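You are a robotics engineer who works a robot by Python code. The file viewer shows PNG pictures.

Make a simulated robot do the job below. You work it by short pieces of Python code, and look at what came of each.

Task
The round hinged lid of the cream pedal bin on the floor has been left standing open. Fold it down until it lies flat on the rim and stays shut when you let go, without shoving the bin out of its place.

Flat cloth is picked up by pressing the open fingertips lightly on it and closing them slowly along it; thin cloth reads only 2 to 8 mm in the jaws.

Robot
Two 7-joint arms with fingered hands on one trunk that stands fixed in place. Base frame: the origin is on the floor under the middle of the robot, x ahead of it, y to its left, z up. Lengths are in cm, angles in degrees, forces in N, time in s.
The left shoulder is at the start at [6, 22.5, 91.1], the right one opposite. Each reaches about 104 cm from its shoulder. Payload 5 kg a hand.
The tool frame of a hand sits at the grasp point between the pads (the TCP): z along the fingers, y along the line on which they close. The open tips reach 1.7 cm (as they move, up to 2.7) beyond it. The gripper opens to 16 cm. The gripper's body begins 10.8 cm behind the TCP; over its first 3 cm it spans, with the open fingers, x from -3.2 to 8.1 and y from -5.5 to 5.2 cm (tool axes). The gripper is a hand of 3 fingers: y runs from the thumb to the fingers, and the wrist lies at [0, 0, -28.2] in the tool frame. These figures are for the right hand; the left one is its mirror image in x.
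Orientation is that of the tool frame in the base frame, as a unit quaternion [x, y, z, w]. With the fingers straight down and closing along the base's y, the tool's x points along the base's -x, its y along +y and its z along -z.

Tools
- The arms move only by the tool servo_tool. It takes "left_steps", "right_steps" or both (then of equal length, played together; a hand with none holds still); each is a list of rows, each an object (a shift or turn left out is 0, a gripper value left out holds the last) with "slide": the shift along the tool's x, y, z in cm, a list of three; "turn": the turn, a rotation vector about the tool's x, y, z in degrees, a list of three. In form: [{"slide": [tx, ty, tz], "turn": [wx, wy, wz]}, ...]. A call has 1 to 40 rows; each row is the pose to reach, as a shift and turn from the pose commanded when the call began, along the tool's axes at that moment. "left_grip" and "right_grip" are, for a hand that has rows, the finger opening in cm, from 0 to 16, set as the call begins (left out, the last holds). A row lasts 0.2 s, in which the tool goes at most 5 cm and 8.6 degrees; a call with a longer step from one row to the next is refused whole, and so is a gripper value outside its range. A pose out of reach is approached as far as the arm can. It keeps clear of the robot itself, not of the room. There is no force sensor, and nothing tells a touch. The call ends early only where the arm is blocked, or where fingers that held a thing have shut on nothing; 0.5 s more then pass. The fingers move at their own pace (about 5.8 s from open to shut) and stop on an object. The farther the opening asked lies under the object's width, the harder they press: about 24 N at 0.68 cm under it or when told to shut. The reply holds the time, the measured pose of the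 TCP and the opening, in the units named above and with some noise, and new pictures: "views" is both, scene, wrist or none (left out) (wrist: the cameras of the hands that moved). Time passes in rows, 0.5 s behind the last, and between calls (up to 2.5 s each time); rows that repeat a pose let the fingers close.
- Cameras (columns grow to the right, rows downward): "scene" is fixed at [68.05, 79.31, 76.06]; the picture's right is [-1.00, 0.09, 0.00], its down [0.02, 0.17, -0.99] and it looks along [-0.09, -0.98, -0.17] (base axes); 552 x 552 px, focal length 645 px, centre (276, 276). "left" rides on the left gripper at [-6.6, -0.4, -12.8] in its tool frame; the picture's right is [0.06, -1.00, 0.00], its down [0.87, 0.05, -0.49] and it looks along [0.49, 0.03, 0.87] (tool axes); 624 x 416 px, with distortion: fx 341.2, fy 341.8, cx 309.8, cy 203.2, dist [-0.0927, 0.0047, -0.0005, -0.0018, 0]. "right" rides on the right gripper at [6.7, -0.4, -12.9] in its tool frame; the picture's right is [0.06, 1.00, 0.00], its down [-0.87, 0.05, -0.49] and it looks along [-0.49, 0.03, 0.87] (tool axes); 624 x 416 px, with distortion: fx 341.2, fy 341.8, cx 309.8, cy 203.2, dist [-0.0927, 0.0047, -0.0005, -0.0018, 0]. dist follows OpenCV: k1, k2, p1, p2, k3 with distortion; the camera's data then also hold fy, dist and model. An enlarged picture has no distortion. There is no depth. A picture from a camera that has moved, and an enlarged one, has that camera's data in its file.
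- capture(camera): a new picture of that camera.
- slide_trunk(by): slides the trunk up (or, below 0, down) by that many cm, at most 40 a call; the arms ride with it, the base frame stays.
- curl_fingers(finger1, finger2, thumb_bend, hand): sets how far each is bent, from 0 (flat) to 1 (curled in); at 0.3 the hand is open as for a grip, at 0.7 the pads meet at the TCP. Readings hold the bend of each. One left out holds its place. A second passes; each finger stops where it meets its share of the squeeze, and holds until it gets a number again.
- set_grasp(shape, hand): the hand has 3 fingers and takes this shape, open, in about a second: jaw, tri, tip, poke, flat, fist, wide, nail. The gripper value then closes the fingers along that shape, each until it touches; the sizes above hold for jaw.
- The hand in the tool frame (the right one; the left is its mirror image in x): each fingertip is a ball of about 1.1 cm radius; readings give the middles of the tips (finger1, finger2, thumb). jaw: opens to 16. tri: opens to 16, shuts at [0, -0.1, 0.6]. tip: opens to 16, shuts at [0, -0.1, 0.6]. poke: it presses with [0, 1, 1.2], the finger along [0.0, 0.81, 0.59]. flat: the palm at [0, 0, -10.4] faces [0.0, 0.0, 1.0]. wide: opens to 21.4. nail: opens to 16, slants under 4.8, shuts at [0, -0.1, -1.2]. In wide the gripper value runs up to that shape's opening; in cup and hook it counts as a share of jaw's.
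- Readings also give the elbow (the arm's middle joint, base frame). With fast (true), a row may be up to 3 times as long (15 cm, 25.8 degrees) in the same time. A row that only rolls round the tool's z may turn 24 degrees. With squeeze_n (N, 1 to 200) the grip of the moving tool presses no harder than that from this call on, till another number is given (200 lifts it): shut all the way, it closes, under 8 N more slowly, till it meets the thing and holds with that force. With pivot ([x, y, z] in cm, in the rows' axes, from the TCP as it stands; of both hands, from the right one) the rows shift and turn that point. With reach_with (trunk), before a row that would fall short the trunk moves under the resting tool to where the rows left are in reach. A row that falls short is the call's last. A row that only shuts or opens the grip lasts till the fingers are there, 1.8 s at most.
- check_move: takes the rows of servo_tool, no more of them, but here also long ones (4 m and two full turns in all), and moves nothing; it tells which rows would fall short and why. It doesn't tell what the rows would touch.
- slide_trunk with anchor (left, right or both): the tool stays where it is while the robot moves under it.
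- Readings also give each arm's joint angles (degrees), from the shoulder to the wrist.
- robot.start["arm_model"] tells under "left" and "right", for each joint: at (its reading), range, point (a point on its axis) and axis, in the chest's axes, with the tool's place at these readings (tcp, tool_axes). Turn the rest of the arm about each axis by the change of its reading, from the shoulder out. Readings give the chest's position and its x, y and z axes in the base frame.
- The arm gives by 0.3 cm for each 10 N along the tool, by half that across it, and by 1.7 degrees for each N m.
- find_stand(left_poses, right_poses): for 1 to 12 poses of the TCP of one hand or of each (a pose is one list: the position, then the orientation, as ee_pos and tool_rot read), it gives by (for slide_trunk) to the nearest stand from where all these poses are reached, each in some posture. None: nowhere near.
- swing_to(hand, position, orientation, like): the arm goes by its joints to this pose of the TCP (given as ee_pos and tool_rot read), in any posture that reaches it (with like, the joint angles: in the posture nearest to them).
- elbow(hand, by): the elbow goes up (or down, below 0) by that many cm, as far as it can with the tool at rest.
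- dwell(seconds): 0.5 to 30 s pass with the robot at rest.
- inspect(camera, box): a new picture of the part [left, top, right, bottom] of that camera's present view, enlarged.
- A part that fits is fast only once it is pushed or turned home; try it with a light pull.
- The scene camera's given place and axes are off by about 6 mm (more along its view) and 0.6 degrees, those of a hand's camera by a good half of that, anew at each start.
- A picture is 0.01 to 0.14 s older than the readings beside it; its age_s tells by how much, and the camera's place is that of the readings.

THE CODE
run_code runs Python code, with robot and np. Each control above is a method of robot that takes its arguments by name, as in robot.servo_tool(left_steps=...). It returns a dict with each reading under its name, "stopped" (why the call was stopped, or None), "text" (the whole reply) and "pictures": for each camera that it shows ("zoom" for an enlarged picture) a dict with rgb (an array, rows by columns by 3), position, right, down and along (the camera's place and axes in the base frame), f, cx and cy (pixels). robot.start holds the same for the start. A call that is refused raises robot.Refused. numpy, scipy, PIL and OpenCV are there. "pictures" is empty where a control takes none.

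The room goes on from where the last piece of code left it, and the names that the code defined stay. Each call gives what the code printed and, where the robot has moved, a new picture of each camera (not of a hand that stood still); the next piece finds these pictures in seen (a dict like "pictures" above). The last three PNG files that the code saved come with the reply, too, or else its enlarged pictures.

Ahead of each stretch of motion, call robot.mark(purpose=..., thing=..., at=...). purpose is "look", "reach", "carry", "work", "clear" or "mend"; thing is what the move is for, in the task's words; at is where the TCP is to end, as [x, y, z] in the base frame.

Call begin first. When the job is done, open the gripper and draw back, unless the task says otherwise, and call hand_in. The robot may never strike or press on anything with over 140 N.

Request:
begin()

```text
The code runs in /workdir/runs/start0.
t: 0.0
left_ee_pos: [66.75, 26.19, 83.46]
left_tool_rot: [-0.001, 1.0, 0.001, 0.0]
left_opening: 15.97
left_shape: jaw
left_bend: [0.3, 0.3, 0.3]
left_fingertips: [[-1.47, 9.12, 0.59], [1.52, 9.1, 0.63], [-0.01, -9.16, 0.5]]
left_joint angles: [-13.6, 36.7, -17.0, 76.3, -33.9, 81.0, 70.8]
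left_elbow: [32.47, 27.88, 121.13]
right_ee_pos: [61.83, -29.89, 86.17]
right_tool_rot: [0.0, 1.0, -0.001, 0.0]
right_opening: 16.01
right_shape: jaw
right_bend: [0.3, 0.3, 0.3]
right_fingertips: [[1.52, 8.97, 0.65], [-1.53, 9.01, 0.76], [0.03, -9.2, 0.52]]
right_joint angles: [4.5, 27.0, 7.9, 85.3, -49.4, 83.9, -102.5]
right_elbow: [27.5, -35.29, 122.51]
trunk travel left (down, up): [-29.9, 29.1]
chest position: [0.01, 0.06, 91.2]
chest axes: [[1.0, 0.0, -0.0001], [0.0, 1.0, 0.0], [0.0001, 0.0, 1.0]]
at 0 s; pictures: scene, right, left
```

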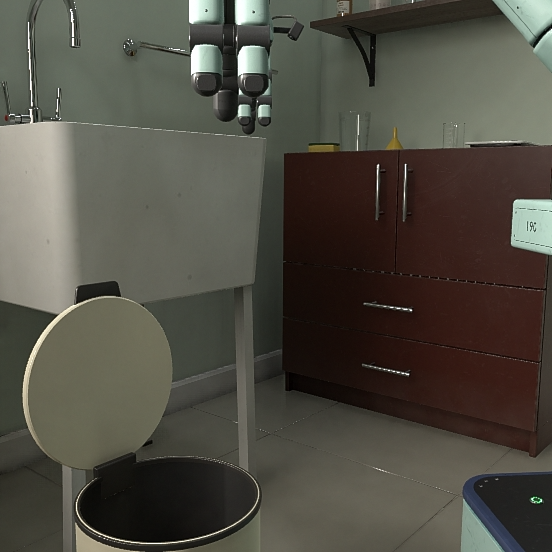

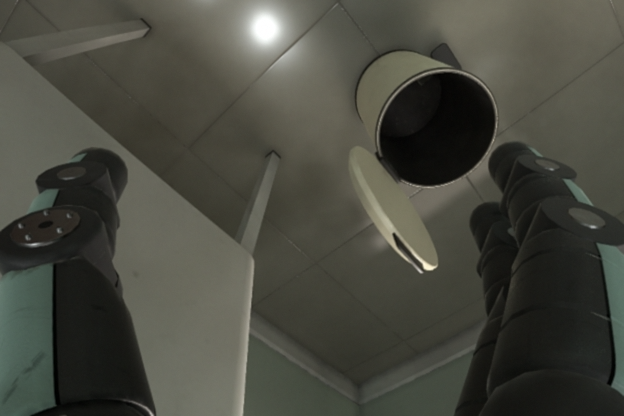

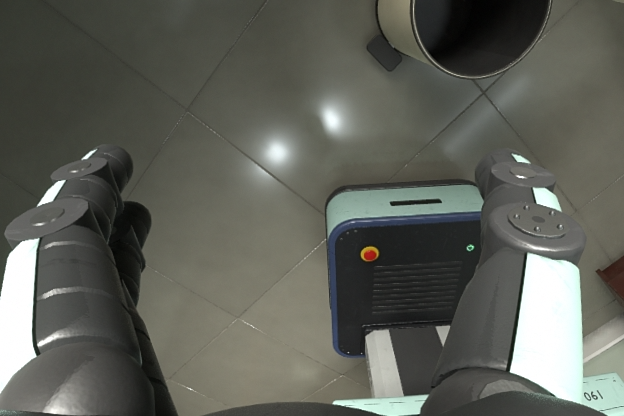

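```python
import cv2
from PIL import Image
print(robot.start.keys())
for k,p in robot.start['pictures'].items():
    print(k,{a:(b if a!='rgb' else b.shape) for a,b in p.items()})
print(robot.start['arm_model'])
P0=robot.start['pictures']
z1=robot.inspect(camera='scene',box=[0,270,282,552])
z2=robot.inspect(camera='right',box=[300,30,560,290])
z3=robot.inspect(camera='left',box=[350,0,570,130])
for i,z in enumerate([z1,z2,z3]):
    p=z['pictures']['zoom']
    print({a:(b if a!='rgb' else b.shape) for a,b in p.items()})
    Image.fromarray(p['rgb']).save(f'z{i+1}.png')
```

```text
dict_keys(['stopped', 'text', 't', 'left_ee_pos', 'left_tool_rot', 'left_opening', 'left_shape', 'left_bend', 'left_fingertips', 'left_joint angles', 'left_elbow', 'right_ee_pos', 'right_tool_rot', 'right_opening', 'right_shape', 'right_bend', 'right_fingertips', 'right_joint angles', 'right_elbow', 'trunk travel left (down, up)', 'chest position', 'chest axes', 'pictures', 'arm_model'])
scene {'position': array([68.05, 79.31, 76.06]), 'right': array([-0.9958,  0.0919,  0.    ]), 'down': array([ 0.0153,  0.1654, -0.9861]), 'along': array([-0.0906, -0.9819, -0.1661]), 'f': 645.1, 'cx': 276.0, 'cy': 276.0, 'age_s': 0.11, 'rgb': (552, 552, 3)}
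right {'position': array([ 55.02, -30.4 ,  99.12]), 'right': array([-0.0615,  0.9981, -0.0014]), 'down': array([0.8687, 0.0542, 0.4923]), 'along': array([ 0.4915,  0.0291, -0.8704]), 'f': 341.2, 'cx': 309.8, 'cy': 203.2, 'fy': 341.8, 'dist': array([-0.0927,  0.0047, -0.0005, -0.0018,  0.    ]), 'model': 'radial', 'age_s': 0.031, 'rgb': (416, 624, 3)}
left {'position': array([73.35, 25.81, 96.3 ]), 'right': array([-6.080e-02, -9.982e-01, -4.000e-04]), 'down': array([-0.8693,  0.0528,  0.4913]), 'along': array([-0.4905,  0.0302, -0.8709]), 'f': 341.2, 'cx': 309.8, 'cy': 203.2, 'fy': 341.8, 'dist': array([-0.0927,  0.0047, -0.0005, -0.0018,  0.    ]), 'model': 'radial', 'age_s': 0.046, 'rgb': (416, 624, 3)}
{'left': {'at': [-13.64, 36.72, -16.95, 76.34, -33.92, 81.02, 70.77], 'range': [[-129.0, 129.0], [-84.0, 118.0], [-147.0, 147.0], [2.0, 147.0], [-164.0, 164.0], [-164.0, 164.0], [-172.0, 172.0]], 'point': [[5.99, 16.63, -16.03], [5.99, 22.48, 0.01], [12.99, 24.2, 9.66], [32.49, 27.81, 29.97], [44.44, 27.73, 29.38], [66.74, 26.21, 20.56], [66.74, 26.21, 13.56]], 'axis': [[-0.0001, 0.3429, 0.9394], [0.2359, 0.9129, -0.3332], [-0.581, -0.1424, -0.8014], [-0.0015, 0.9848, -0.1739], [-0.9281, 0.0633, 0.3669], [-0.2854, 0.8175, 0.5002], [-0.0004, -0.0002, 1.0]], 'slides': [False, False, False, False, False, False, False], 'tcp': [66.75, 26.21, -7.61], 'tool_axes': [[-1.0, -0.0001, -0.0004], [-0.0001, 1.0, 0.0002], [0.0004, 0.0002, -1.0]]}, 'right': {'at': [4.46, 27.0, 7.94, 85.32, -49.36, 83.86, -102.48], 'range': [[-129.0, 129.0], [-84.0, 118.0], [-147.0, 147.0], [2.0, 147.0], [-164.0, 164.0], [-164.0, 164.0], [-172.0, 172.0]], 'point': [[5.99, -16.62, -16.03], [5.99, -22.48, 0.01], [11.44, -26.56, 9.95], [27.63, -35.23, 31.6], [39.55, -34.46, 31.19], [61.77, -29.87, 23.27],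 [61.78, -29.88, 16.27]], 'axis': [[0.0001, 0.3429, -0.9394], [0.0777, 0.9365, 0.3419], [0.4525, -0.3387, 0.825], [-0.0459, 0.915, 0.4008], [0.9246, 0.1908, -0.3298], [0.1881, 0.845, -0.5006], [0.0007, -0.0007, -1.0]], 'slides': [False, False, False, False, False, False, False], 'tcp': [61.79, -29.89, -4.9], 'tool_axes': [[-1.0, 0.0007, -0.0007], [0.0007, 1.0, -0.0007], [0.0007, -0.0007, -1.0]]}}
{'position': array([68.05, 79.31, 76.06]), 'right': array([-0.9958,  0.0919,  0.    ]), 'down': array([ 0.0153,  0.1654, -0.9861]), 'along': array([-0.0906, -0.9819, -0.1661]), 'f': 1262.7, 'cx': 540.3, 'cy': 11.7, 'age_s': 0.11, 'rgb': (552, 552, 3)}
{'position': array([ 55.02, -30.4 ,  99.12]), 'right': array([-0.0615,  0.9981, -0.0014]), 'down': array([0.8687, 0.0542, 0.4923]), 'along': array([ 0.4915,  0.0291, -0.8704]), 'f': 501.0, 'cx': 117.5, 'cy': 277.5, 'age_s': 0.031, 'rgb': (414, 624, 3)}
{'position': array([73.35, 25.81, 96.3 ]), 'right': array([-6.080e-02, -9.982e-01, -4.000e-04]), 'down': array([-0.8693,  0.0528,  0.4913]), 'along': array([-0.4905,  0.0302, -0.8709]), 'f': 848.8, 'cx': -100.8, 'cy': 579.7, 'age_s': 0.046, 'rgb': (414, 624, 3)}
at 0 s; pictures: z1.png, z2.png, z3.png
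```

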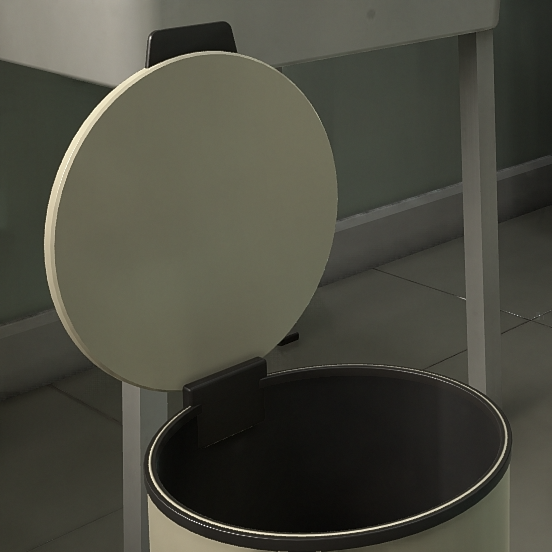

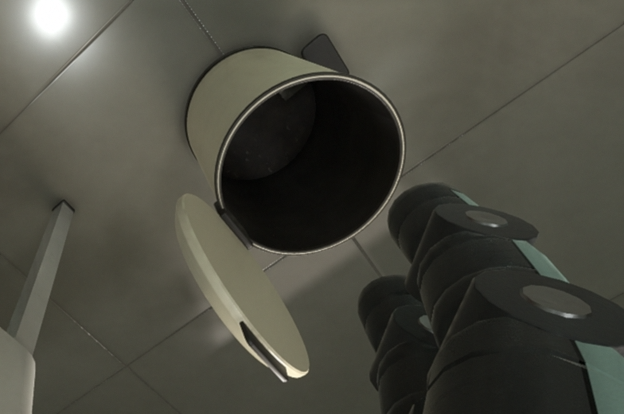

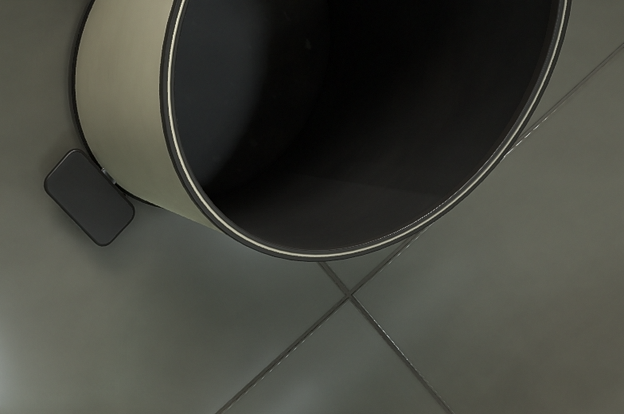

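```python
Z1,Z2,Z3=[z['pictures']['zoom'] for z in (z1,z2,z3)]
def ray(p,u,v):
    if 'dist' in p:
        K=np.array([[p['f'],0,p['cx']],[0,p['fy'],p['cy']],[0,0,1]])
        x,y=cv2.undistortPoints(np.array([[[u,v]]],float),K,np.array(p['dist']))[0,0]
    else:
        x=(u-p['cx'])/p['f'];y=(v-p['cy'])/p['f']
    d=p['right']*x+p['down']*y+p['along']
    return np.array(p['position']),d/np.linalg.norm(d)
def proj(p,X):
    X=np.atleast_2d(X)-p['position']
    c=np.stack([X@p['right'],X@p['down'],X@p['along']],1)
    if 'dist' in p:
        K=np.array([[p['f'],0,p['cx']],[0,p['fy'],p['cy']],[0,0,1]])
        return cv2.projectPoints(c,np.zeros(3),np.zeros(3),K,np.array(p['dist']))[0][:,0]
    return np.stack([p['cx']+p['f']*c[:,0]/c[:,2],p['cy']+p['f']*c[:,1]/c[:,2]],1)
def tri(*obs):
    A=np.zeros((3,3));b=np.zeros(3);R=[]
    for p,u,v in obs:
        o,d=ray(p,u,v);M=np.eye(3)-np.outer(d,d);A+=M;b+=M@o;R.append((o,M))
    X=np.linalg.solve(A,b)
    return X,[float(np.linalg.norm(M@(X-o))) for o,M in R]
def onz(p,u,v,z):
    o,d=ray(p,u,v);return o+d*(z-o[2])/d[2]
Z4=robot.inspect(camera='scene',box=[50,260,150,360])['pictures']['zoom']
Z5=robot.inspect(camera='right',box=[335,135,455,285])['pictures']['zoom']
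Z6=robot.inspect(camera='scene',box=[65,420,175,530])['pictures']['zoom']
for i,p in zip((4,5,6),(Z4,Z5,Z6)):
    print({a:(b if a!='rgb' else b.shape) for a,b in p.items()})
    Image.fromarray(p['rgb']).save(f'z{i}.png')
```

```text
{'position': array([68.05, 79.31, 76.06]), 'right': array([-0.9958,  0.0919,  0.    ]), 'down': array([ 0.0153,  0.1654, -0.9861]), 'along': array([-0.0906, -0.9819, -0.1661]), 'f': 3560.9, 'cx': 1247.5, 'cy': 88.3, 'age_s': 0.11, 'rgb': (552, 552, 3)}
{'position': array([ 55.02, -30.4 ,  99.12]), 'right': array([-0.0615,  0.9981, -0.0014]), 'down': array([0.8687, 0.0542, 0.4923]), 'along': array([ 0.4915,  0.0291, -0.8704]), 'f': 920.7, 'cx': 76.9, 'cy': 187.8, 'age_s': 0.031, 'rgb': (414, 624, 3)}
{'position': array([68.05, 79.31, 76.06]), 'right': array([-0.9958,  0.0919,  0.    ]), 'down': array([ 0.0153,  0.1654, -0.9861]), 'along': array([-0.0906, -0.9819, -0.1661]), 'f': 3237.2, 'cx': 1058.8, 'cy': -722.6, 'age_s': 0.11, 'rgb': (552, 552, 3)}
at 0 s; pictures: z4.png, z5.png, z6.png
```

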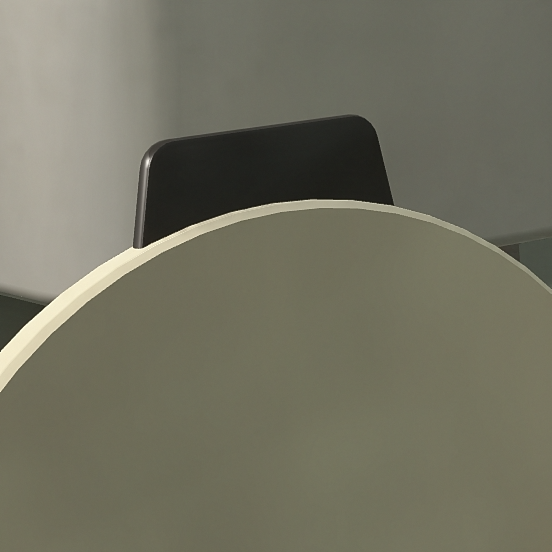

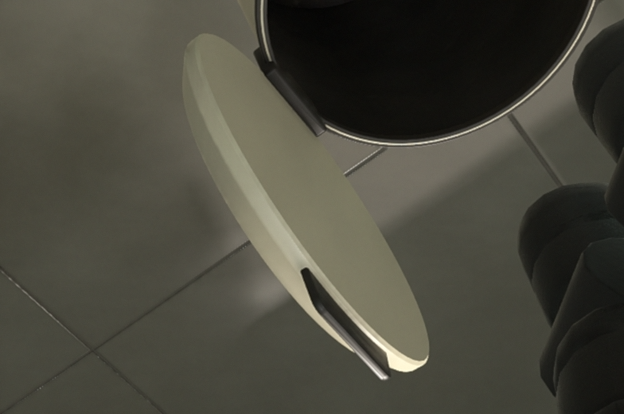

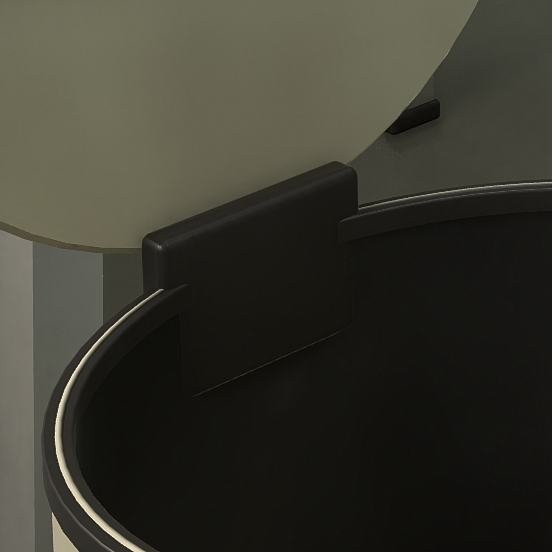

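```python
from scipy.optimize import least_squares
rimobs=[(Z1,[(150,459),(220,524),(300,534),(400,525),(470,495),(507,440),(490,402),(440,377),(360,365),(290,371)]),
(Z2,[(218,190),(230,137),(270,93),(330,75),(380,95),(403,145),(390,195),(350,236),(290,253),(260,247)]),
(Z3,[(171,60),(168,110),(185,180),(230,232),(310,257),(400,235),(480,175),(540,90),(566,10)])]
th=np.linspace(0,2*np.pi,2000)
def circ(c,r,e1,e2): return c+r*(np.cos(th)[:,None]*e1+np.sin(th)[:,None]*e2)
def res_pts(C,obs):
    out=[]
    for p,pts in obs:
        uv=proj(p,C)
        dist=np.linalg.norm(C.mean(0)-p['position'])
        for q in pts:
            out.append(np.min(np.linalg.norm(uv-q,axis=1))*dist/p['f'])
    return np.array(out)
ex,ey,ez=np.eye(3)
s=least_squares(lambda x:res_pts(circ(x[:3],x[3],ex,ey),rimobs),[75,-2,30,12],diff_step=1e-3,x_scale=1)
print(s.x,np.round(s.fun,2))
rim=s.x
print('tab L',tri((Z4,152,145),(Z5,322,309)))
print('tab R',tri((Z4,368,116),(Z5,388,378)))
print('tab base L',tri((Z4,138,247),(Z5,303,269)))
print('hinge L',tri((Z6,152,240),(Z5,267,68)))
print('hinge R',tri((Z6,346,165),(Z5,322,132)))
print('pedal',[onz(Z3,*q,2) for q in [(78,147),(42,185),(103,248),(137,210)]])
lidobs=[(Z1,[(55,260),(64,190),(100,118),(150,72),(210,54),(270,67),(315,112),(337,190),(325,270),(295,325),(160,390),(110,372),(70,320)]),
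(Z5,[(205,35),(198,55),(222,118),(270,200),(310,258),(360,322),(400,356),(420,362),(428,345),(410,280),(370,205),(340,160),(240,52)])]
def lidf(x):
    a,t=x[4],x[5]
    h=np.array([np.cos(a),np.sin(a),0]);f=np.array([-np.sin(a),np.cos(a),0])
    u=f*np.cos(t)+ez*np.sin(t)
    return circ(x[:3],x[3],h,u)
s2=least_squares(lambda x:res_pts(lidf(x),lidobs),[85,-12,43,12,np.radians(40),np.radians(100)],diff_step=1e-3)
print(s2.x[:4],np.degrees(s2.x[4:]),np.round(s2.fun,2))
```

```text
[74.54680709 -3.45096837 32.51793742 12.33545519] [0.22 0.06 0.08 0.16 0.09 0.55 0.78 0.81 0.66 0.55 0.26 0.41 0.19 0.11
 0.21 0.39 0.33 0.16 0.02 0.04 0.75 0.42 0.03 0.22 0.37 0.38 0.37 0.49
 0.49]
tab L (array([ 86.91211721, -14.60904345,  58.17884732]), [1.5754222336992718, 1.575422233699293])
tab R (array([ 83.95417833, -12.65198735,  61.53303336]), [2.16734856156694, 2.1673485615669423])
tab base L (array([ 86.99196706, -15.02327061,  55.12129448]), [2.134127203687427, 2.1341272036874512])
hinge L (array([ 84.42690976, -13.45726792,  30.7148875 ]), [2.458519181643286, 2.4585191816432514])
hinge R (array([ 82.31675328, -10.15961298,  36.13335778]), [2.0414505861989922, 2.041450586198991])
pedal [array([68.29148543,  8.40474869,  2.        ]), array([65.07333273, 11.89030433,  2.        ]), array([58.67816426,  5.39690881,  2.        ]), array([62.14657324,  2.13043508,  2.        ])]
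[ 84.26478966 -12.56933239  45.23920544  12.50680354] [45.95022502 95.18033514] [0.11 0.27 0.3  0.21 0.21 0.07 0.01 0.04 0.08 0.04 0.06 0.09 0.07 0.05
 0.11 0.09 0.17 0.1  0.24 0.44 0.61 0.14 0.01 0.01 0.   0.21]
at 0 s; pictures: none, as the robot has not moved
```

```python
print('tab L',tri((Z4,152,145),(Z5,388,378)))
print('tab R',tri((Z4,368,116),(Z5,322,309)))
print('tab base L',tri((Z4,138,247),(Z5,388,358)))
print('tab base R',tri((Z4,394,205),(Z5,305,269)))
print('hinge L',tri((Z6,152,240),(Z5,322,132)))
print('hinge R',tri((Z6,346,165),(Z5,267,68)))
def overlay(p,curves,name):
    im=p['rgb'].copy()
    for C,col in curves:
        for u,v in proj(p,C):
            if 0<=u<im.shape[1] and 0<=v<im.shape[0]: im[int(v),int(u)]=col
    Image.fromarray(im).save(name)
cur=[(circ(rim[:3],rim[3],ex,ey)[::4],(255,0,0)),(lidf(s2.x)[::4],(0,255,255))]
overlay(Z1,cur,'o1.png');overlay(Z2,cur,'o2.png');overlay(Z3,cur,'o3.png')
# sink
print('sink corner top',tri((P0['scene'],68,123),(P0['right'],252,258)))
for q in [(0,42),(120,148),(252,258),(246,410)]: print(onz(P0['right'],*q,83.5))
print('leg',onz(P0['right'],274,153,0),onz(P0['right'],145,27,0))
```

```text
tab L (array([ 87.72104451, -11.28161558,  59.92651476]), [0.32795626745087264, 0.3279562674508857])
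tab R (array([ 83.161741  , -15.80507339,  59.86003283]), [0.46255895169468436, 0.46255895169467864])
tab base L (array([ 88.11547744, -10.4827675 ,  57.53688761]), [0.4404632721104742, 0.4404632721104875])
tab base R (array([ 82.56334308, -16.24862406,  57.26775356]), [0.3535339772826353, 0.3535339772826599])
hinge L (array([85.80900219, -9.19217527, 33.62238536]), [0.05776245784878116, 0.057762457848797945])
hinge R (array([ 80.92538074, -14.32717898,  33.2925939 ]), [0.13696327659881577, 0.13696327659881002])
sink corner top (array([ 84.50507581, -32.99077587,  77.52383968]), [9.490217324651525, 9.490217324651535])
[ 56.32889574 -44.43228539  83.5       ]
[ 61.29495497 -39.45762894  83.5       ]
[ 67.69821959 -33.00582212  83.5       ]
[ 84.3293166  -34.03217246  83.5       ]
leg [ 93.93010835 -39.21166243   0.        ] [ 59.63901231 -74.47284869   0.        ]
at 0 s; pictures: o1.png, o2.png, o3.png
```

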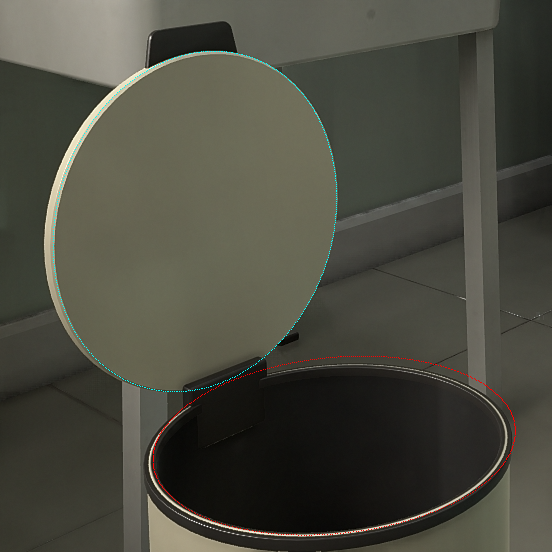

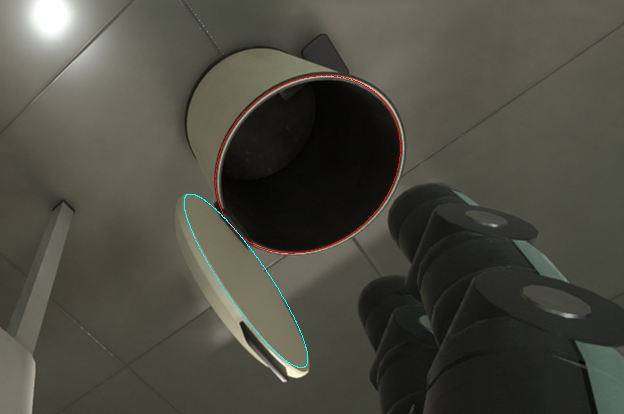

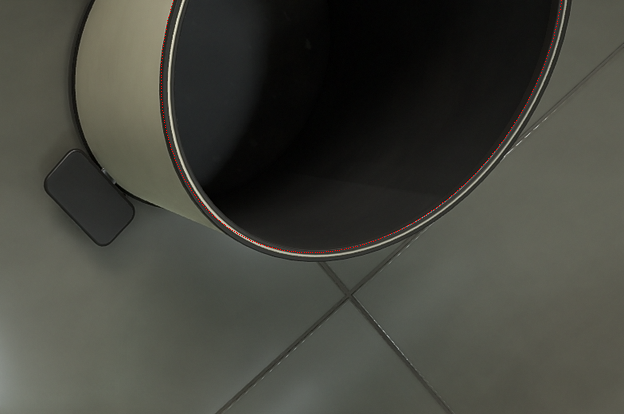

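```python
from scipy.spatial.transform import Rotation as Rot, Slerp
print('tile', onz(P0['scene'],270,432,0), onz(P0['right'],337,2,0), onz(Z1,531,319,0), onz(Z3,348,295,0))
print('sink bottom corner',tri((P0['scene'],66,314),(P0['right'],252,256)))
def adj(p,d):
    q=dict(p);R=Rot.from_rotvec(np.radians(d[3:]))
    q['position']=p['position']+d[:3]
    for k in('right','down','along'): q[k]=R.apply(p[k])
    return q
def circres(c,r,e1,e2,p,pts):
    uv=proj(p,circ(c,r,e1,e2));k=np.linalg.norm(c-p['position'])/p['f'];out=[]
    for q in pts:
        i=min(np.argmin(np.linalg.norm(uv-q,axis=1)),len(uv)-2)
        t=uv[i+1]-uv[i];t/=np.linalg.norm(t);w=q-uv[i]
        out.append((t[0]*w[1]-t[1]*w[0])*k)
    return out
ptobs=[((Z4,152,145),(Z5,388,378)),((Z4,368,116),(Z5,322,309)),((Z4,138,247),(Z5,388,358)),((Z6,152,240),(Z5,322,132)),((Z6,346,165),(Z5,267,68))]
def BA(x):
    ds,dr,dl=x[:6],x[6:12],x[12:18];rm=x[18:22];ld=x[22:28];pts=x[28:].reshape(-1,3)
    r=[]
    for (p,q),d in zip(rimobs,(ds,dr,dl)): r+=list(np.array(circres(rm[:3],rm[3],ex,ey,adj(p,d),q))/0.12)
    a,t=ld[4:];h=np.array([np.cos(a),np.sin(a),0]);f=np.array([-np.sin(a),np.cos(a),0]);u=f*np.cos(t)+ez*np.sin(t)
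    for (p,q),d in zip(lidobs,(ds,dr)): r+=list(np.array(circres(ld[:3],ld[3],h,u,adj(p,d),q))/0.2)
    for X,ob in zip(pts,ptobs):
        for (p,uu,vv),d in zip(ob,(ds,dr)):
            r+=list((proj(adj(p,d),X)[0]-(uu,vv))*np.linalg.norm(X-p['position'])/p['f']/0.25)
    r+=list(ds/0.5)+list(dr/0.3)+list(dl/0.3)
    return np.array(r)
x0=np.r_[np.zeros(18),rim,s2.x,np.concatenate([tri(*o)[0] for o in ptobs])]
sb=least_squares(BA,x0)
np.set_printoptions(precision=2,suppress=True,linewidth=150)
print(sb.cost,sb.x[:18].reshape(3,6));print('rim',sb.x[18:22]);print('lid',sb.x[22:26],np.degrees(sb.x[26:28]));print(sb.x[28:].reshape(-1,3))
az=np.radians(46);hh=np.array([np.cos(az),np.sin(az),0]);ff=np.array([-np.sin(az),np.cos(az),0])
H=np.array([83.5,-11.9,33.0])
def ori(phi):
    p=np.radians(phi);z=-ff*np.cos(p)-ez*np.sin(p);y=ff*np.sin(p)-ez*np.cos(p)
    return Rot.from_matrix(np.stack([np.cross(y,z),y,z],1))
def rows(p0,R0,poses):
    return [{'slide':[float(v) for v in R0.inv().apply(p-p0)],'turn':[float(v) for v in np.degrees((R0.inv()*R).as_rotvec())]} for p,R in poses]
p0=np.array(robot.start['left_ee_pos']);R0=Rot.from_quat(robot.start['left_tool_rot'])
def arc(t,r=27): return H+r*(ff*np.cos(np.radians(t))+ez*np.sin(np.radians(t)))
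poses=[(arc(95)+3*ff+8*ez,ori(52))]+[(arc(t),ori(30+22*t/95)) for t in (95,80,60,40,20,0,-5)]
print(robot.check_move(left_steps=rows(p0,R0,poses))['text'])
```

```text
tile [ 53.4535387  -97.93398218   0.        ] [ 51.3918743  -23.69644445   0.        ] [ 53.15166779 -97.18809605   0.        ] [ 51.86897208 -22.09404401   0.        ]
sink bottom corner (array([ 95.36409775, -38.69987442,  49.4291705 ]), [0.37547627469120515, 0.37547627469117056])
15.268759030934842 [[-0.07  0.17  0.24 -0.95  0.81 -0.06]
 [-0.04  0.07 -0.15  0.05 -0.02  0.03]
 [ 0.06 -0.13  0.07 -0.17  0.14  0.03]]
rim [74.09 -3.59 33.87 12.08]
lid [ 83.59 -12.83  46.7   12.43] [45.54 94.77]
[[ 87.1  -11.66  61.1 ]
 [ 82.51 -16.15  61.22]
 [ 87.47 -10.87  58.73]
 [ 85.02  -9.58  35.16]
 [ 80.15 -14.64  35.03]]
every row is in reach
left fingertips at the last pose, as now bent (base frame): [[62.4, 10.5, 22.5], [60.3, 8.3, 22.5], [67.6, 3.3, 38.6]]
at 0 s; pictures: scene
```

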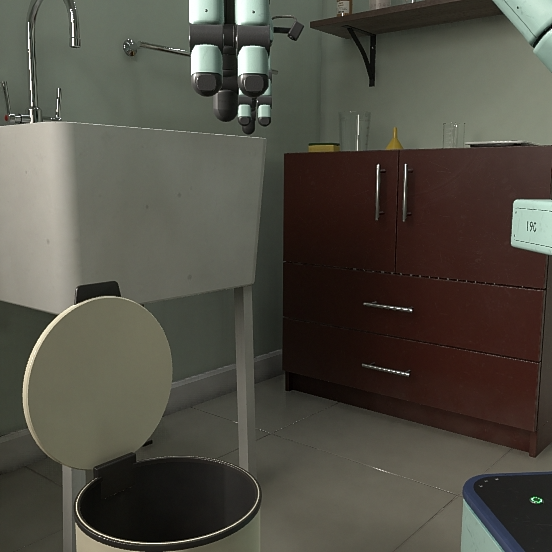

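```python
Z7=robot.inspect(camera='scene',box=[180,40,285,145])['pictures']['zoom']
def tips(rd,hand):
    return np.array(rd[hand+'_ee_pos'])+Rot.from_quat(rd[hand+'_tool_rot']).apply(np.array(rd[hand+'_fingertips']))
im=Z7['rgb'].copy()
for pp,col in((Z7,(255,0,0)),(adj(Z7,sb.x[:6]),(0,255,0))):
    for hand in('left','right'):
        for X in tips(robot.start,hand):
            u,v=proj(pp,X)[0];cv2.circle(im,(int(u),int(v)),int(1.1*Z7['f']/np.linalg.norm(X-Z7['position'])),col,1)
Image.fromarray(im).save('o1.png')
Z8=robot.inspect(camera='right',box=[290,0,390,66])['pictures']['zoom']
Image.fromarray(Z8['rgb']).save('o2.png')
```

```text
at 0 s; pictures: o1.png, o2.png
```

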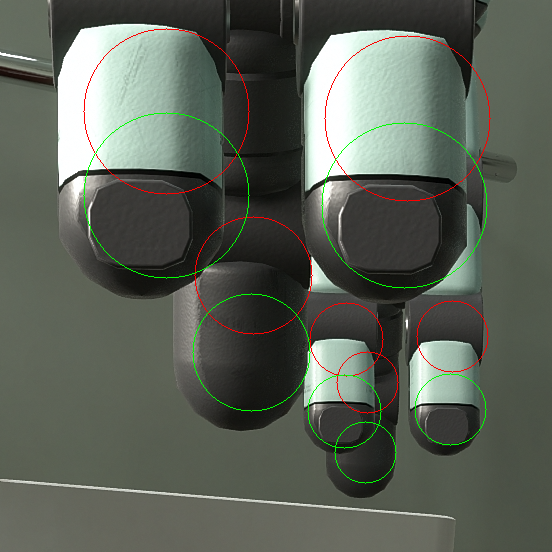

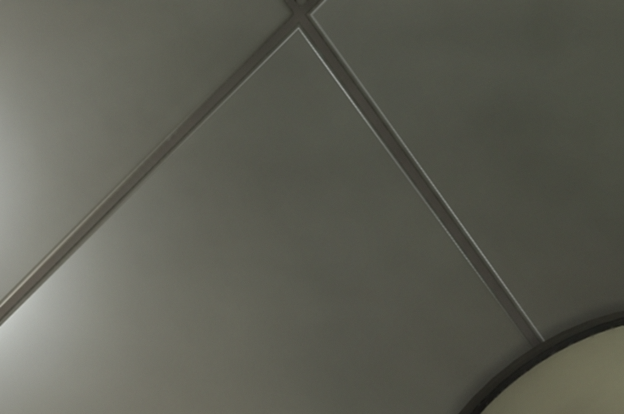

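```python
TP=np.r_[tips(robot.start,'left'),tips(robot.start,'right')]
print(TP)
tuv=np.array([(140,217),(385,219),(236,371),(444,421),(339,419),(358,467)])
def BA2(x):
    r=list(BA(x))
    q=adj(Z7,x[:6])
    r+=list(((proj(q,TP)-tuv)*np.linalg.norm(TP-q['position'],axis=1)[:,None]/q['f']/0.1).ravel())
    r+=list((onz(adj(Z8,x[6:12]),300,17,0)-onz(adj(Z3,x[12:18]),348,295,0))[:2]/0.2)
    return np.array(r)
sb=least_squares(BA2,sb.x)
print(sb.cost,sb.x[:18].reshape(3,6));print('rim',sb.x[18:22]);print('lid',sb.x[22:26],np.degrees(sb.x[26:28]));print(sb.x[28:].reshape(-1,3));print(sb.fun[-14:])
DS,DR,DL=sb.x[:18].reshape(3,6)
C=sb.x[18:21]
for X in np.r_[sb.x[28:].reshape(-1,3),[sb.x[22:25]]]: print((X-C)@hh,(X-C)@ff,(X-C)[2])
ped=np.array([onz(adj(Z3,DL),*q,2) for q in [(78,147),(42,185),(103,248),(137,210)]]);print(ped, (ped-C)@hh,(ped-C)@ff)
```

```text
[[ 68.2   35.31  82.89]
 [ 65.21  35.29  82.85]
 [ 66.78  17.03  82.94]
 [ 60.31 -20.92  85.5 ]
 [ 63.36 -20.88  85.39]
 [ 61.8  -39.09  85.67]]
18.76231729584101 [[-0.37 -0.11  0.42 -1.07  0.69 -0.01]
 [-0.09  0.14 -0.05  0.17 -0.07  0.13]
 [ 0.03 -0.13  0.14 -0.28  0.26 -0.02]]
rim [73.92 -3.51 34.44 12.02]
lid [ 83.36 -12.72  47.23  12.37] [45.62 94.76]
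[[ 86.82 -11.59  61.55]
 [ 82.25 -16.06  61.67]
 [ 87.2  -10.8   59.19]
 [ 84.79  -9.47  35.76]
 [ 79.96 -14.5   35.63]]
[ 0.5  -0.45 -0.2   0.53  0.22 -0.58 -0.38  0.11 -0.55  1.23  0.6  -1.06 -0.32 -0.07]
3.1485597399351724 -14.893904185961938 27.114493505894288
-3.2432568842628733 -14.715503509959387 27.23606984736235
3.9806305146594805 -14.612828521681182 24.756212855613235
3.2643541233192943 -11.95629829747508 1.321207334401734
-3.713710917749113 -11.976873377207221 1.1890815186338415
-0.0708343949161138 -13.193601884073438 12.79388838383958
[[67.88  7.76  2.  ]
 [64.65 11.26  2.  ]
 [58.23  4.74  2.  ]
 [61.71  1.46  2.  ]] [ 3.91  4.19 -4.97 -4.91] [12.17 16.92 17.01 12.23]
at 0 s; pictures: none, as the robot has not moved
```

```python
az=np.radians(45.8);hh=np.array([np.cos(az),np.sin(az),0]);ff=np.array([-np.sin(az),np.cos(az),0])
H=C-12.5*ff+0.5*ez
R1=ori(52)
cage=arc(95,26.9)-R1.apply([0,-1.65,-0.5])
pre=cage+6*ez+2.5*ff
def ease(n,k=0.25):
    t=(np.arange(n)+0.5)/n;v=np.minimum(1,np.minimum(t,1-t)/k);return np.cumsum(v)/v.sum()
ctrl=pre+9*ez+10*ff
sl=Slerp([0,1],Rot.concatenate([R0,R1]))
poses=[((1-s)**2*p0+2*s*(1-s)*ctrl+s*s*pre,sl(s)) for s in ease(19,0.2)]
print(cage,pre,np.linalg.norm(np.diff([p0]+[p for p,_ in poses],axis=0),axis=1))
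rw=rows(p0,R0,poses)
ck=robot.check_move(left_steps=rw)['text'];print(ck)
if 'every row' in ck:
    robot.mark(purpose='reach',thing='lid of the pedal bin',at=[float(v) for v in pre])
    r=robot.servo_tool(left_steps=rw,left_grip=4.5);print(r['text'])
    pc,Rc=poses[-1]
```

```text
[ 83.85 -13.17  60.32] [ 82.06 -11.42  66.32] [0.56 1.67 2.72 3.68 3.81 3.62 3.44 3.25 3.07 2.9  2.73 2.56 2.4  2.24 2.09 1.81 1.23 0.71 0.23]
every row is in reach
left fingertips at the last pose, as now bent (base frame): [[78.2, -5.7, 60.4], [76.1, -7.8, 60.4], [87.4, -16.7, 71.7]]
t: 4.3
left_ee_pos: [81.97, -11.58, 66.49]
left_tool_rot: [-0.368, 0.87, -0.302, 0.127]
left_opening: 4.5
left_shape: jaw
left_bend: [0.59, 0.59, 0.59]
left_fingertips: [[-1.45, 3.27, 0.62], [1.38, 3.27, 0.6], [-0.05, -3.44, 0.51]]
left_joint angles: [-20.7, 67.3, -6.5, 67.2, 10.2, 21.3, 131.8]
left_elbow: [42.22, 14.11, 106.67]
right_ee_pos: [61.84, -29.89, 86.16]
right_tool_rot: [0.0, 1.0, -0.001, 0.0]
right_opening: 16.01
right_shape: jaw
right_bend: [0.3, 0.3, 0.3]
right_fingertips: [[1.52, 8.97, 0.65], [-1.53, 9.01, 0.76], [0.03, -9.2, 0.52]]
right_joint angles: [4.5, 27.0, 7.9, 85.3, -49.4, 83.9, -102.5]
right_elbow: [27.87, -35.18, 122.88]
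left joints allow a turn about the tool's z of: [350.0, -80.0]
trunk travel left (down, up): [-29.9, 29.1]
chest position: [0.01, 0.05, 91.2]
chest axes: [[1.0, 0.0, -0.0001], [0.0, 1.0, 0.0002], [0.0001, -0.0002, 1.0]]
at 4 s; pictures: scene, left
```

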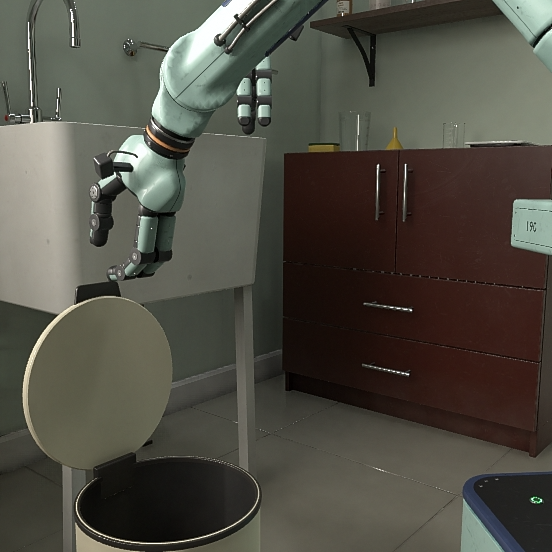

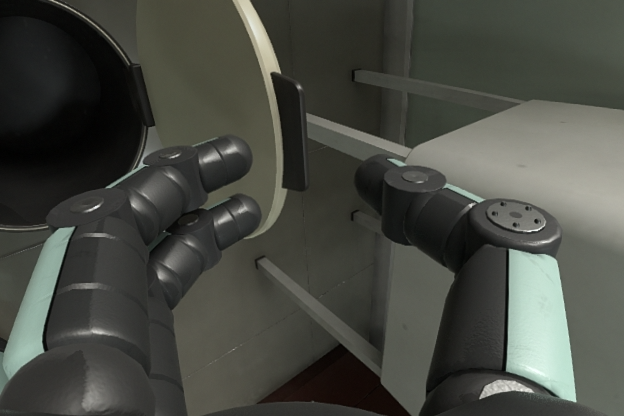

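```python
S1=dict(seen)
Z9=robot.inspect(camera='left',box=[110,20,410,250])['pictures']['zoom']
Z10=robot.inspect(camera='scene',box=[50,170,200,320])['pictures']['zoom']
PT=sb.x[28:].reshape(-1,3)
def ov(p,d,name,pts,curves):
    q=adj(p,d);im=p['rgb'].copy()
    for Cc,col in curves:
        for u,v in proj(q,Cc):
            if 0<=u<im.shape[1] and 0<=v<im.shape[0]: im[int(v),int(u)]=col
    for u,v in proj(q,pts): cv2.circle(im,(int(u),int(v)),3,(255,255,0),1)
    Image.fromarray(im).save(name)
cur=[(circ(C,sb.x[21],ex,ey)[::4],(255,0,0)),(lidf(sb.x[22:28])[::4],(0,255,255))]
ov(Z9,DL,'o1.png',np.r_[PT,tips(r,'left')],cur);ov(Z10,DS,'o2.png',np.r_[PT,tips(r,'left')],cur)
```

```text
at 4 s; pictures: o1.png, o2.png
```

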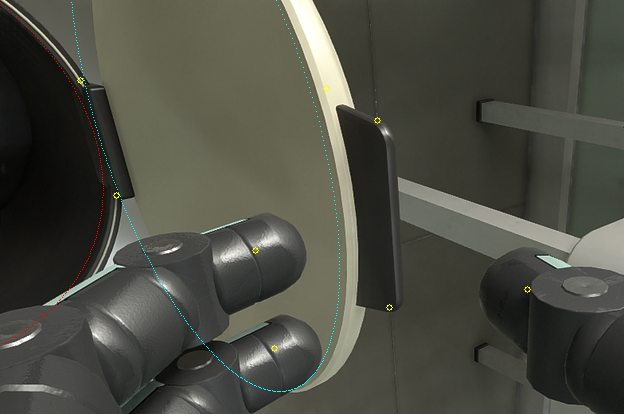

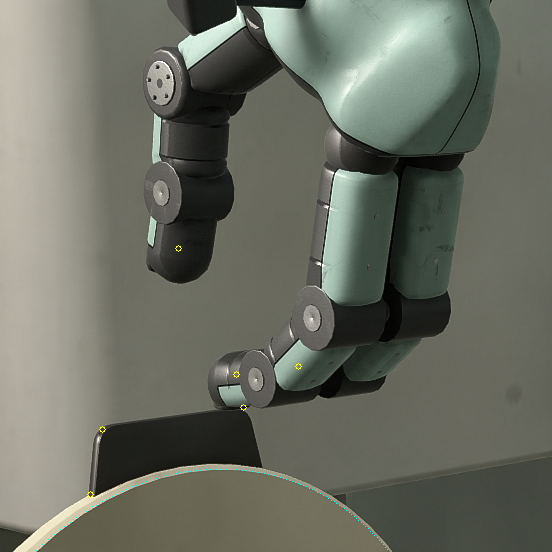

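```python
def BA3(x):
    r_=list(BA2(x));q=adj(Z9,x[12:18]);rm=x[18:22];ld=x[22:28];pts=x[28:].reshape(-1,3)
    r_+=list(np.array(circres(rm[:3],rm[3],ex,ey,q,[(25,10),(60,50),(80,81),(118,205),(108,245)]))/0.2)
    r_+=list(np.array(circres(rm[:3],rm[3],ex,ey,adj(S1['left'],x[12:18]),[(3,227),(40,227),(80,3)]))/0.25)
    a,t=ld[4:];h=np.array([np.cos(a),np.sin(a),0]);f=np.array([-np.sin(a),np.cos(a),0]);u=f*np.cos(t)+ez*np.sin(t)
    r_+=list(np.array(circres(ld[:3],ld[3],h,u,q,[(290,10),(312,60),(330,130),(342,200),(343,280),(330,345),(85,10),(93,60)]))/0.2)
    for i,uv in((0,(382,121)),(1,(396,306)),(2,(340,105)),(3,(93,86)),(4,(125,196))):
        r_+=list((proj(q,pts[i])[0]-uv)*np.linalg.norm(pts[i]-q['position'])/q['f']/0.2)
    return np.array(r_)
sc=least_squares(BA3,sb.x)
print(sc.cost,sc.x[:18].reshape(3,6));print('rim',sc.x[18:22]);print('lid',sc.x[22:26],np.degrees(sc.x[26:28]));print(sc.x[28:].reshape(-1,3))
DS,DR,DL=sc.x[:18].reshape(3,6);C=sc.x[18:21];PT=sc.x[28:].reshape(-1,3)
for X in np.r_[PT,[sc.x[22:25]],tips(r,'left')]: print(np.array([(X-C)@hh,(X-C)@ff,(X-C)[2]]))
cur=[(circ(C,sc.x[21],ex,ey)[::4],(255,0,0)),(lidf(sc.x[22:28])[::4],(0,255,255))]
ov(Z9,DL,'o1.png',np.r_[PT,tips(r,'left')],cur);ov(Z1,DS,'o2.png',PT,cur)
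```

```text
42.31807787058548 [[-0.35  0.32  0.33 -1.11  0.47  0.01]
 [-0.34 -0.26  0.16 -0.09 -0.33  0.02]
 [-0.02  0.13  0.3  -0.63  0.24  0.51]]
rim [74.25 -4.03 33.97 12.2 ]
lid [ 83.7  -13.22  46.94  12.47] [45.43 94.26]
[[ 87.14 -11.9   61.37]
 [ 82.53 -16.51  61.53]
 [ 87.37 -11.4   59.14]
 [ 85.1  -10.15  35.38]
 [ 80.29 -15.12  35.23]]
[  3.35 -14.73  27.39]
[ -3.18 -14.64  27.56]
[  3.86 -14.55  25.17]
[  3.18 -12.05   1.41]
[ -3.74 -12.07   1.26]
[ -0.   -13.19  12.97]
[ 1.41 -8.62 30.  ]
[-1.42 -8.61 30.02]
[  0.02 -13.82  34.25]
at 4 s; pictures: o1.png, o2.png
```

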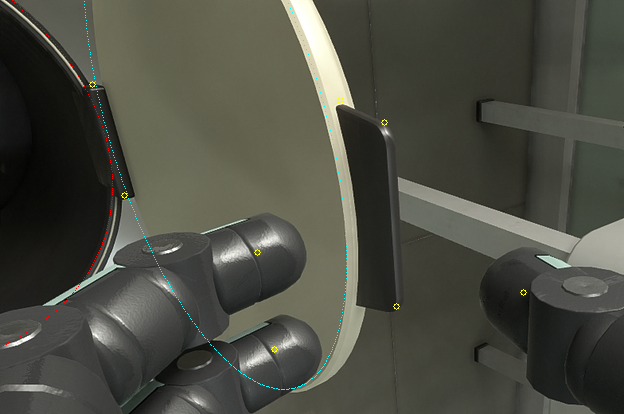

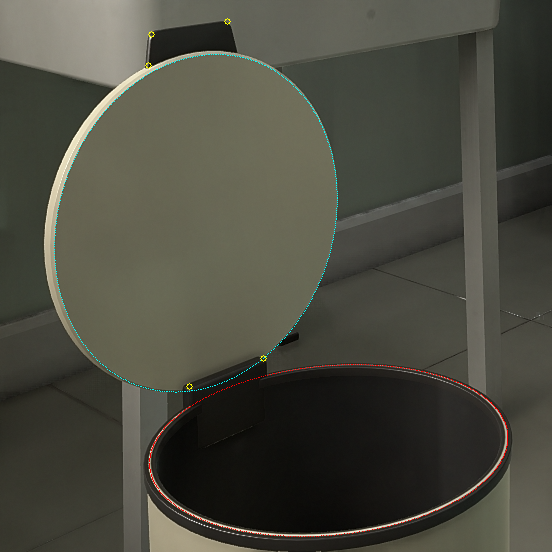

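```python
az=np.radians(45.6);hh=np.array([np.cos(az),np.sin(az),0]);ff=np.array([-np.sin(az),np.cos(az),0])
H=C-12.5*ff+0.5*ez
Tt=np.array([0,-3.44,0.51]);Lt=np.array([0,3.27,0.6])
def ab(X): return np.array([(X-H)@ff,(X-H)[2]])
def tpose(T,phi):
    R=ori(phi);return (T-R.apply(Tt),R)
T0=pc+Rc.apply(Tt);T2=arc(99.8,25.7);T1=H-4.8*ff+31.5*ez
poses=[tpose((1-s)**2*T0+2*s*(1-s)*T1+s*s*T2,52) for s in ease(7,0.3)]
for p,R in poses: print(ab(p+R.apply(Tt)),ab(p+R.apply(Lt)))
rw=rows(pc,Rc,poses)
robot.mark(purpose='reach',thing='lid of the pedal bin',at=[float(v) for v in poses[-1][0]])
r=robot.servo_tool(left_steps=rw);pc,Rc=poses[-1]
print(r['stopped'],r['left_ee_pos'],pc,r['left_fingertips'],r['left_joint angles'])
```

```text
[-1.61 33.36] [ 3.62 29.16]
[-2.5  32.61] [ 2.73 28.41]
[-3.46 31.27] [ 1.77 27.07]
[-4.09 29.59] [ 1.14 25.39]
[-4.39 27.57] [ 0.84 23.37]
[-4.41 25.91] [ 0.83 21.71]
[-4.37 25.32] [ 0.86 21.12]
None [84.07, -13.83, 58.14] [ 84.14 -13.72  58.08] [[-1.45, 3.27, 0.62], [1.38, 3.27, 0.6], [-0.05, -3.44, 0.51]] [-18.7, 79.9, -6.1, 54.1, 10.9, 22.2, 129.8]
at 6 s; pictures: scene, left
```

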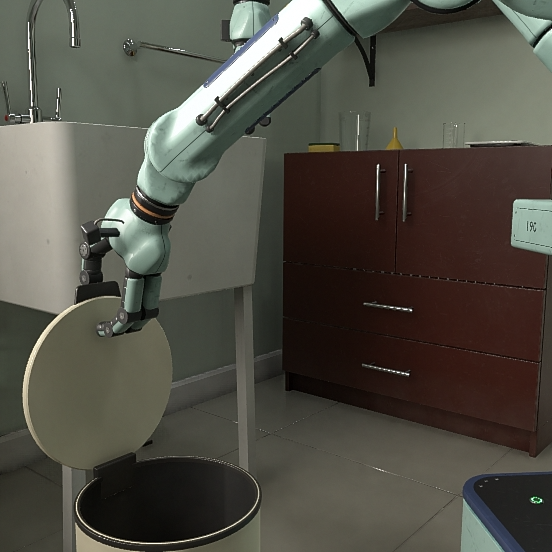

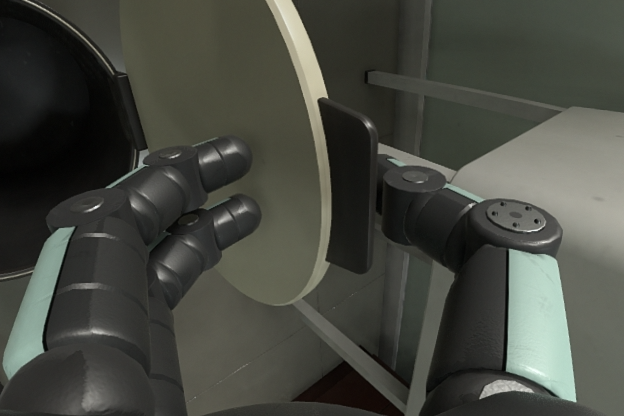

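```python
def fold(t):
    k=(99.8-t)/(99.8-4)
    return tpose(arc(t,25.7-1.2*k),52-25*k)
full=[fold(t) for t in np.linspace(97,3,30)]
print(robot.check_move(left_steps=rows(pc,Rc,full))['text'])
for t in (40,30,20,16,12,8,4):
    p,R=fold(t);print(t,ab(p+R.apply(Tt)),ab(p+R.apply(Lt)),p+R.apply([0,0,-28.2]))
poses=[fold(99.8+(33-99.8)*s) for s in ease(17,0.22)]
robot.mark(purpose='work',thing='lid of the pedal bin',at=[float(v) for v in poses[-1][0]])
r=robot.servo_tool(left_steps=rows(pc,Rc,poses));pc,Rc=poses[-1]
print(r['stopped'],r['left_ee_pos'],pc,r['left_fingertips'],r['left_joint angles'])
```

```text
every row is in reach
left fingertips at the last pose, as now bent (base frame): [[64.6, 7.4, 29.8], [62.5, 5.3, 29.8], [65.7, 4.3, 35.8]]
40 [19.11 16.04] [23.02 10.58] [51.55 18.2  64.78]
30 [21.5  12.41] [25.16  6.79] [49.4  20.3  59.99]
20 [23.21  8.45] [26.61  2.66] [47.77 21.9  54.84]
16 [23.7   6.79] [26.99  0.95] [47.27 22.39 52.7 ]
12 [24.06  5.11] [27.25 -0.79] [46.87 22.79 50.54]
8 [24.31  3.42] [27.39 -2.55] [46.55 23.1  48.35]
4 [24.44  1.71] [27.41 -4.31] [46.32 23.32 46.15]
None [66.51, 3.43, 45.6] [66.59  3.48 45.47] [[-1.45, 3.27, 0.62], [1.54, 3.46, 0.59], [0.02, -3.5, 0.48]] [35.1, 81.8, 29.3, 103.5, -15.1, -29.4, 122.8]
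at 10 s; pictures: scene, left
```

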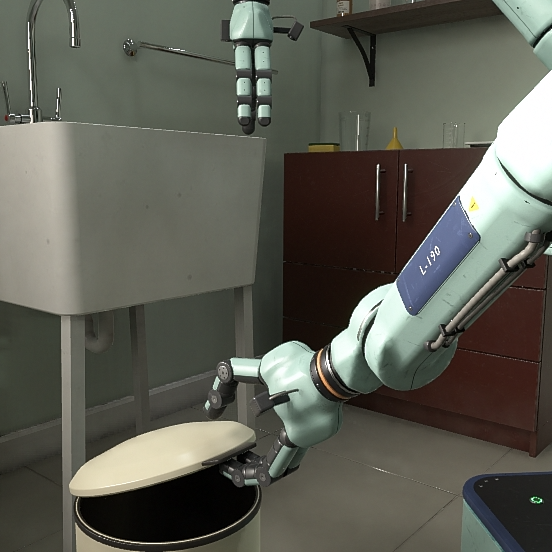

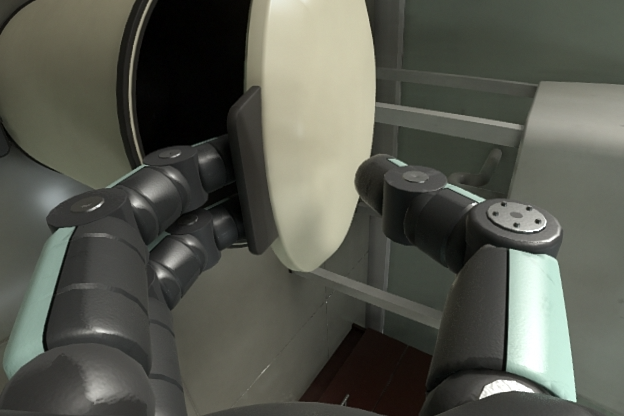

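```python
S2=dict(seen)
Z11=robot.inspect(camera='left',box=[60,20,400,280])['pictures']['zoom']
Z12=robot.inspect(camera='scene',box=[0,270,282,552])['pictures']['zoom']
cur=[(circ(C,sc.x[21],ex,ey)[::2],(255,0,0))]
def lidpts(t): return H+Rot.from_rotvec(hh*np.radians(t-94.6)).apply(PT[:3]-H)
ov(Z11,DL,'o1.png',np.r_[lidpts(21.5),tips(r,'left')],cur);ov(Z12,DS,'o2.png',np.r_[lidpts(21.5),tips(r,'left')],cur)
print([ab(X) for X in tips(r,'left')],[ab(X) for X in lidpts(21.5)],r['left_elbow'])
print('base corner',tri((adj(P0['scene'],DS),468,482),(adj(P0['left'],DL),335,226)))
```

```text
[array([24.6 ,  8.08]), array([24.74,  7.95]), array([20.85, 13.73])] [array([25.09,  9.94]), array([25.26,  9.93]), array([23.01,  9.12])] [39.93, 43.51, 86.06]
base corner (array([42.58, 22.75, 48.26]), [1.1993831485927107, 1.1993831485927224])
at 10 s; pictures: o1.png, o2.png
```

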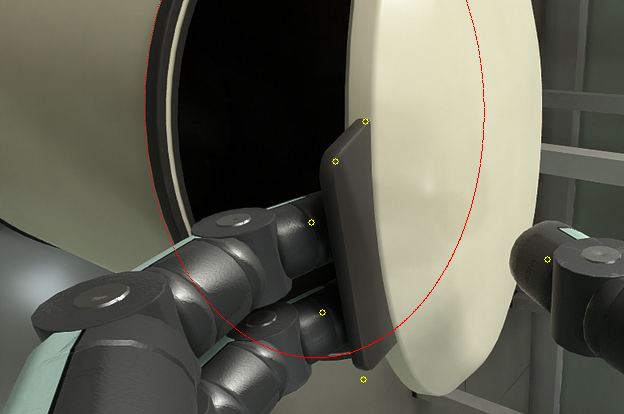

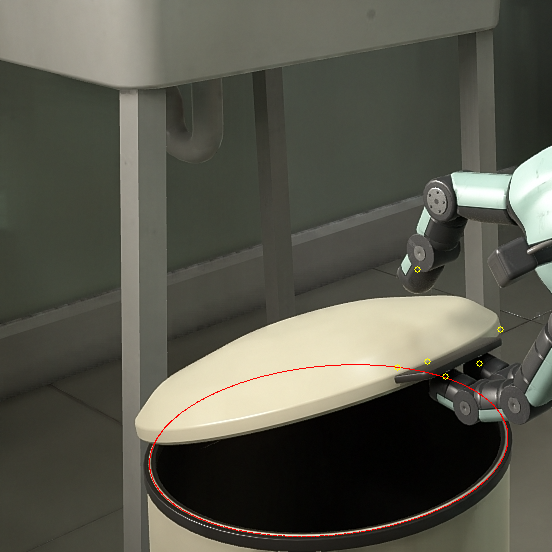

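```python
print('green button',tri((adj(P0['scene'],DS),537,500),(adj(P0['left'],DL),470,248)))
def BA4(x):
    r_=list(BA3(x));q=adj(Z11,x[12:18]);rm=x[18:22]
    r_+=list(np.array(circres(rm[:3],rm[3],ex,ey,q,[(184,4),(173,50),(169,100),(171,150),(180,200),(188,228)]))/0.12)
    X=tips(r,'left')[2];q=adj(Z12,x[:6])
    r_+=list((proj(q,X)[0]-(418,275))*np.linalg.norm(X-q['position'])/q['f']/0.15)
    return np.array(r_)
sd=least_squares(BA4,sc.x)
print(sd.cost,sd.x[:18].reshape(3,6));print('rim',sd.x[18:22]);print('lid',sd.x[22:26],np.degrees(sd.x[26:28]));print(sd.fun[-8:])
print('rim centre ab',ab(sd.x[18:21]),'front outer',ab(sd.x[18:21])[0]+sd.x[21]+0.45)
print('tab corners',ab(tri((adj(Z11,sd.x[12:18]),325,152),(adj(Z12,sd.x[:6]),432,374))[0]),ab(tri((adj(Z11,sd.x[12:18]),360,368),(adj(Z12,sd.x[:6]),500,341))[0]))
```

```text
green button (array([ 15.72, -15.44,  24.66]), [0.18102952921137128, 0.18102952921136853])
63.680481709910914 [[-0.34 -0.67  0.48 -1.08  0.35 -0.01]
 [-0.3   0.26  0.05 -0.58 -0.62  0.37]
 [-0.31  0.21 -0.1  -1.14 -0.07  0.62]]
rim [74.28 -4.26 34.47 12.05]
lid [ 83.55 -13.14  47.35  12.34] [45.73 93.45]
[-0.36 -0.37 -0.8  -0.86 -0.9  -0.66  0.23  0.62]
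rim centre ab [12.32  0.  ] front outer 24.819861711498962
tab corners [25.66  9.87] [25.76 10.01]
at 10 s; pictures: none, as the robot has not moved
```

```python
poses=[fold(33+(9-33)*s) for s in ease(10,0.3)]
robot.mark(purpose='work',thing='lid of the pedal bin',at=[float(v) for v in poses[-1][0]])
r=robot.servo_tool(left_steps=rows(pc,Rc,poses));pc,Rc=poses[-1]
print(r['stopped'],r['left_ee_pos'],pc,r['left_fingertips'],r['left_joint angles'],[ab(X) for X in tips(r,'left')])
Z13=robot.inspect(camera='scene',box=[50,320,282,552])['pictures']['zoom']
```

```text
None [64.49, 5.61, 35.62] [64.36  5.66 35.53] [[-1.45, 3.27, 0.62], [1.54, 3.29, 0.55], [0.02, -3.5, 0.48]] [51.2, 100.1, 34.9, 91.0, -45.5, -21.6, 124.4] [array([27.23, -2.02]), array([27.31, -2.01]), array([24.12,  3.99])]
at 13 s; pictures: scene, left, 025_zoom.png
```

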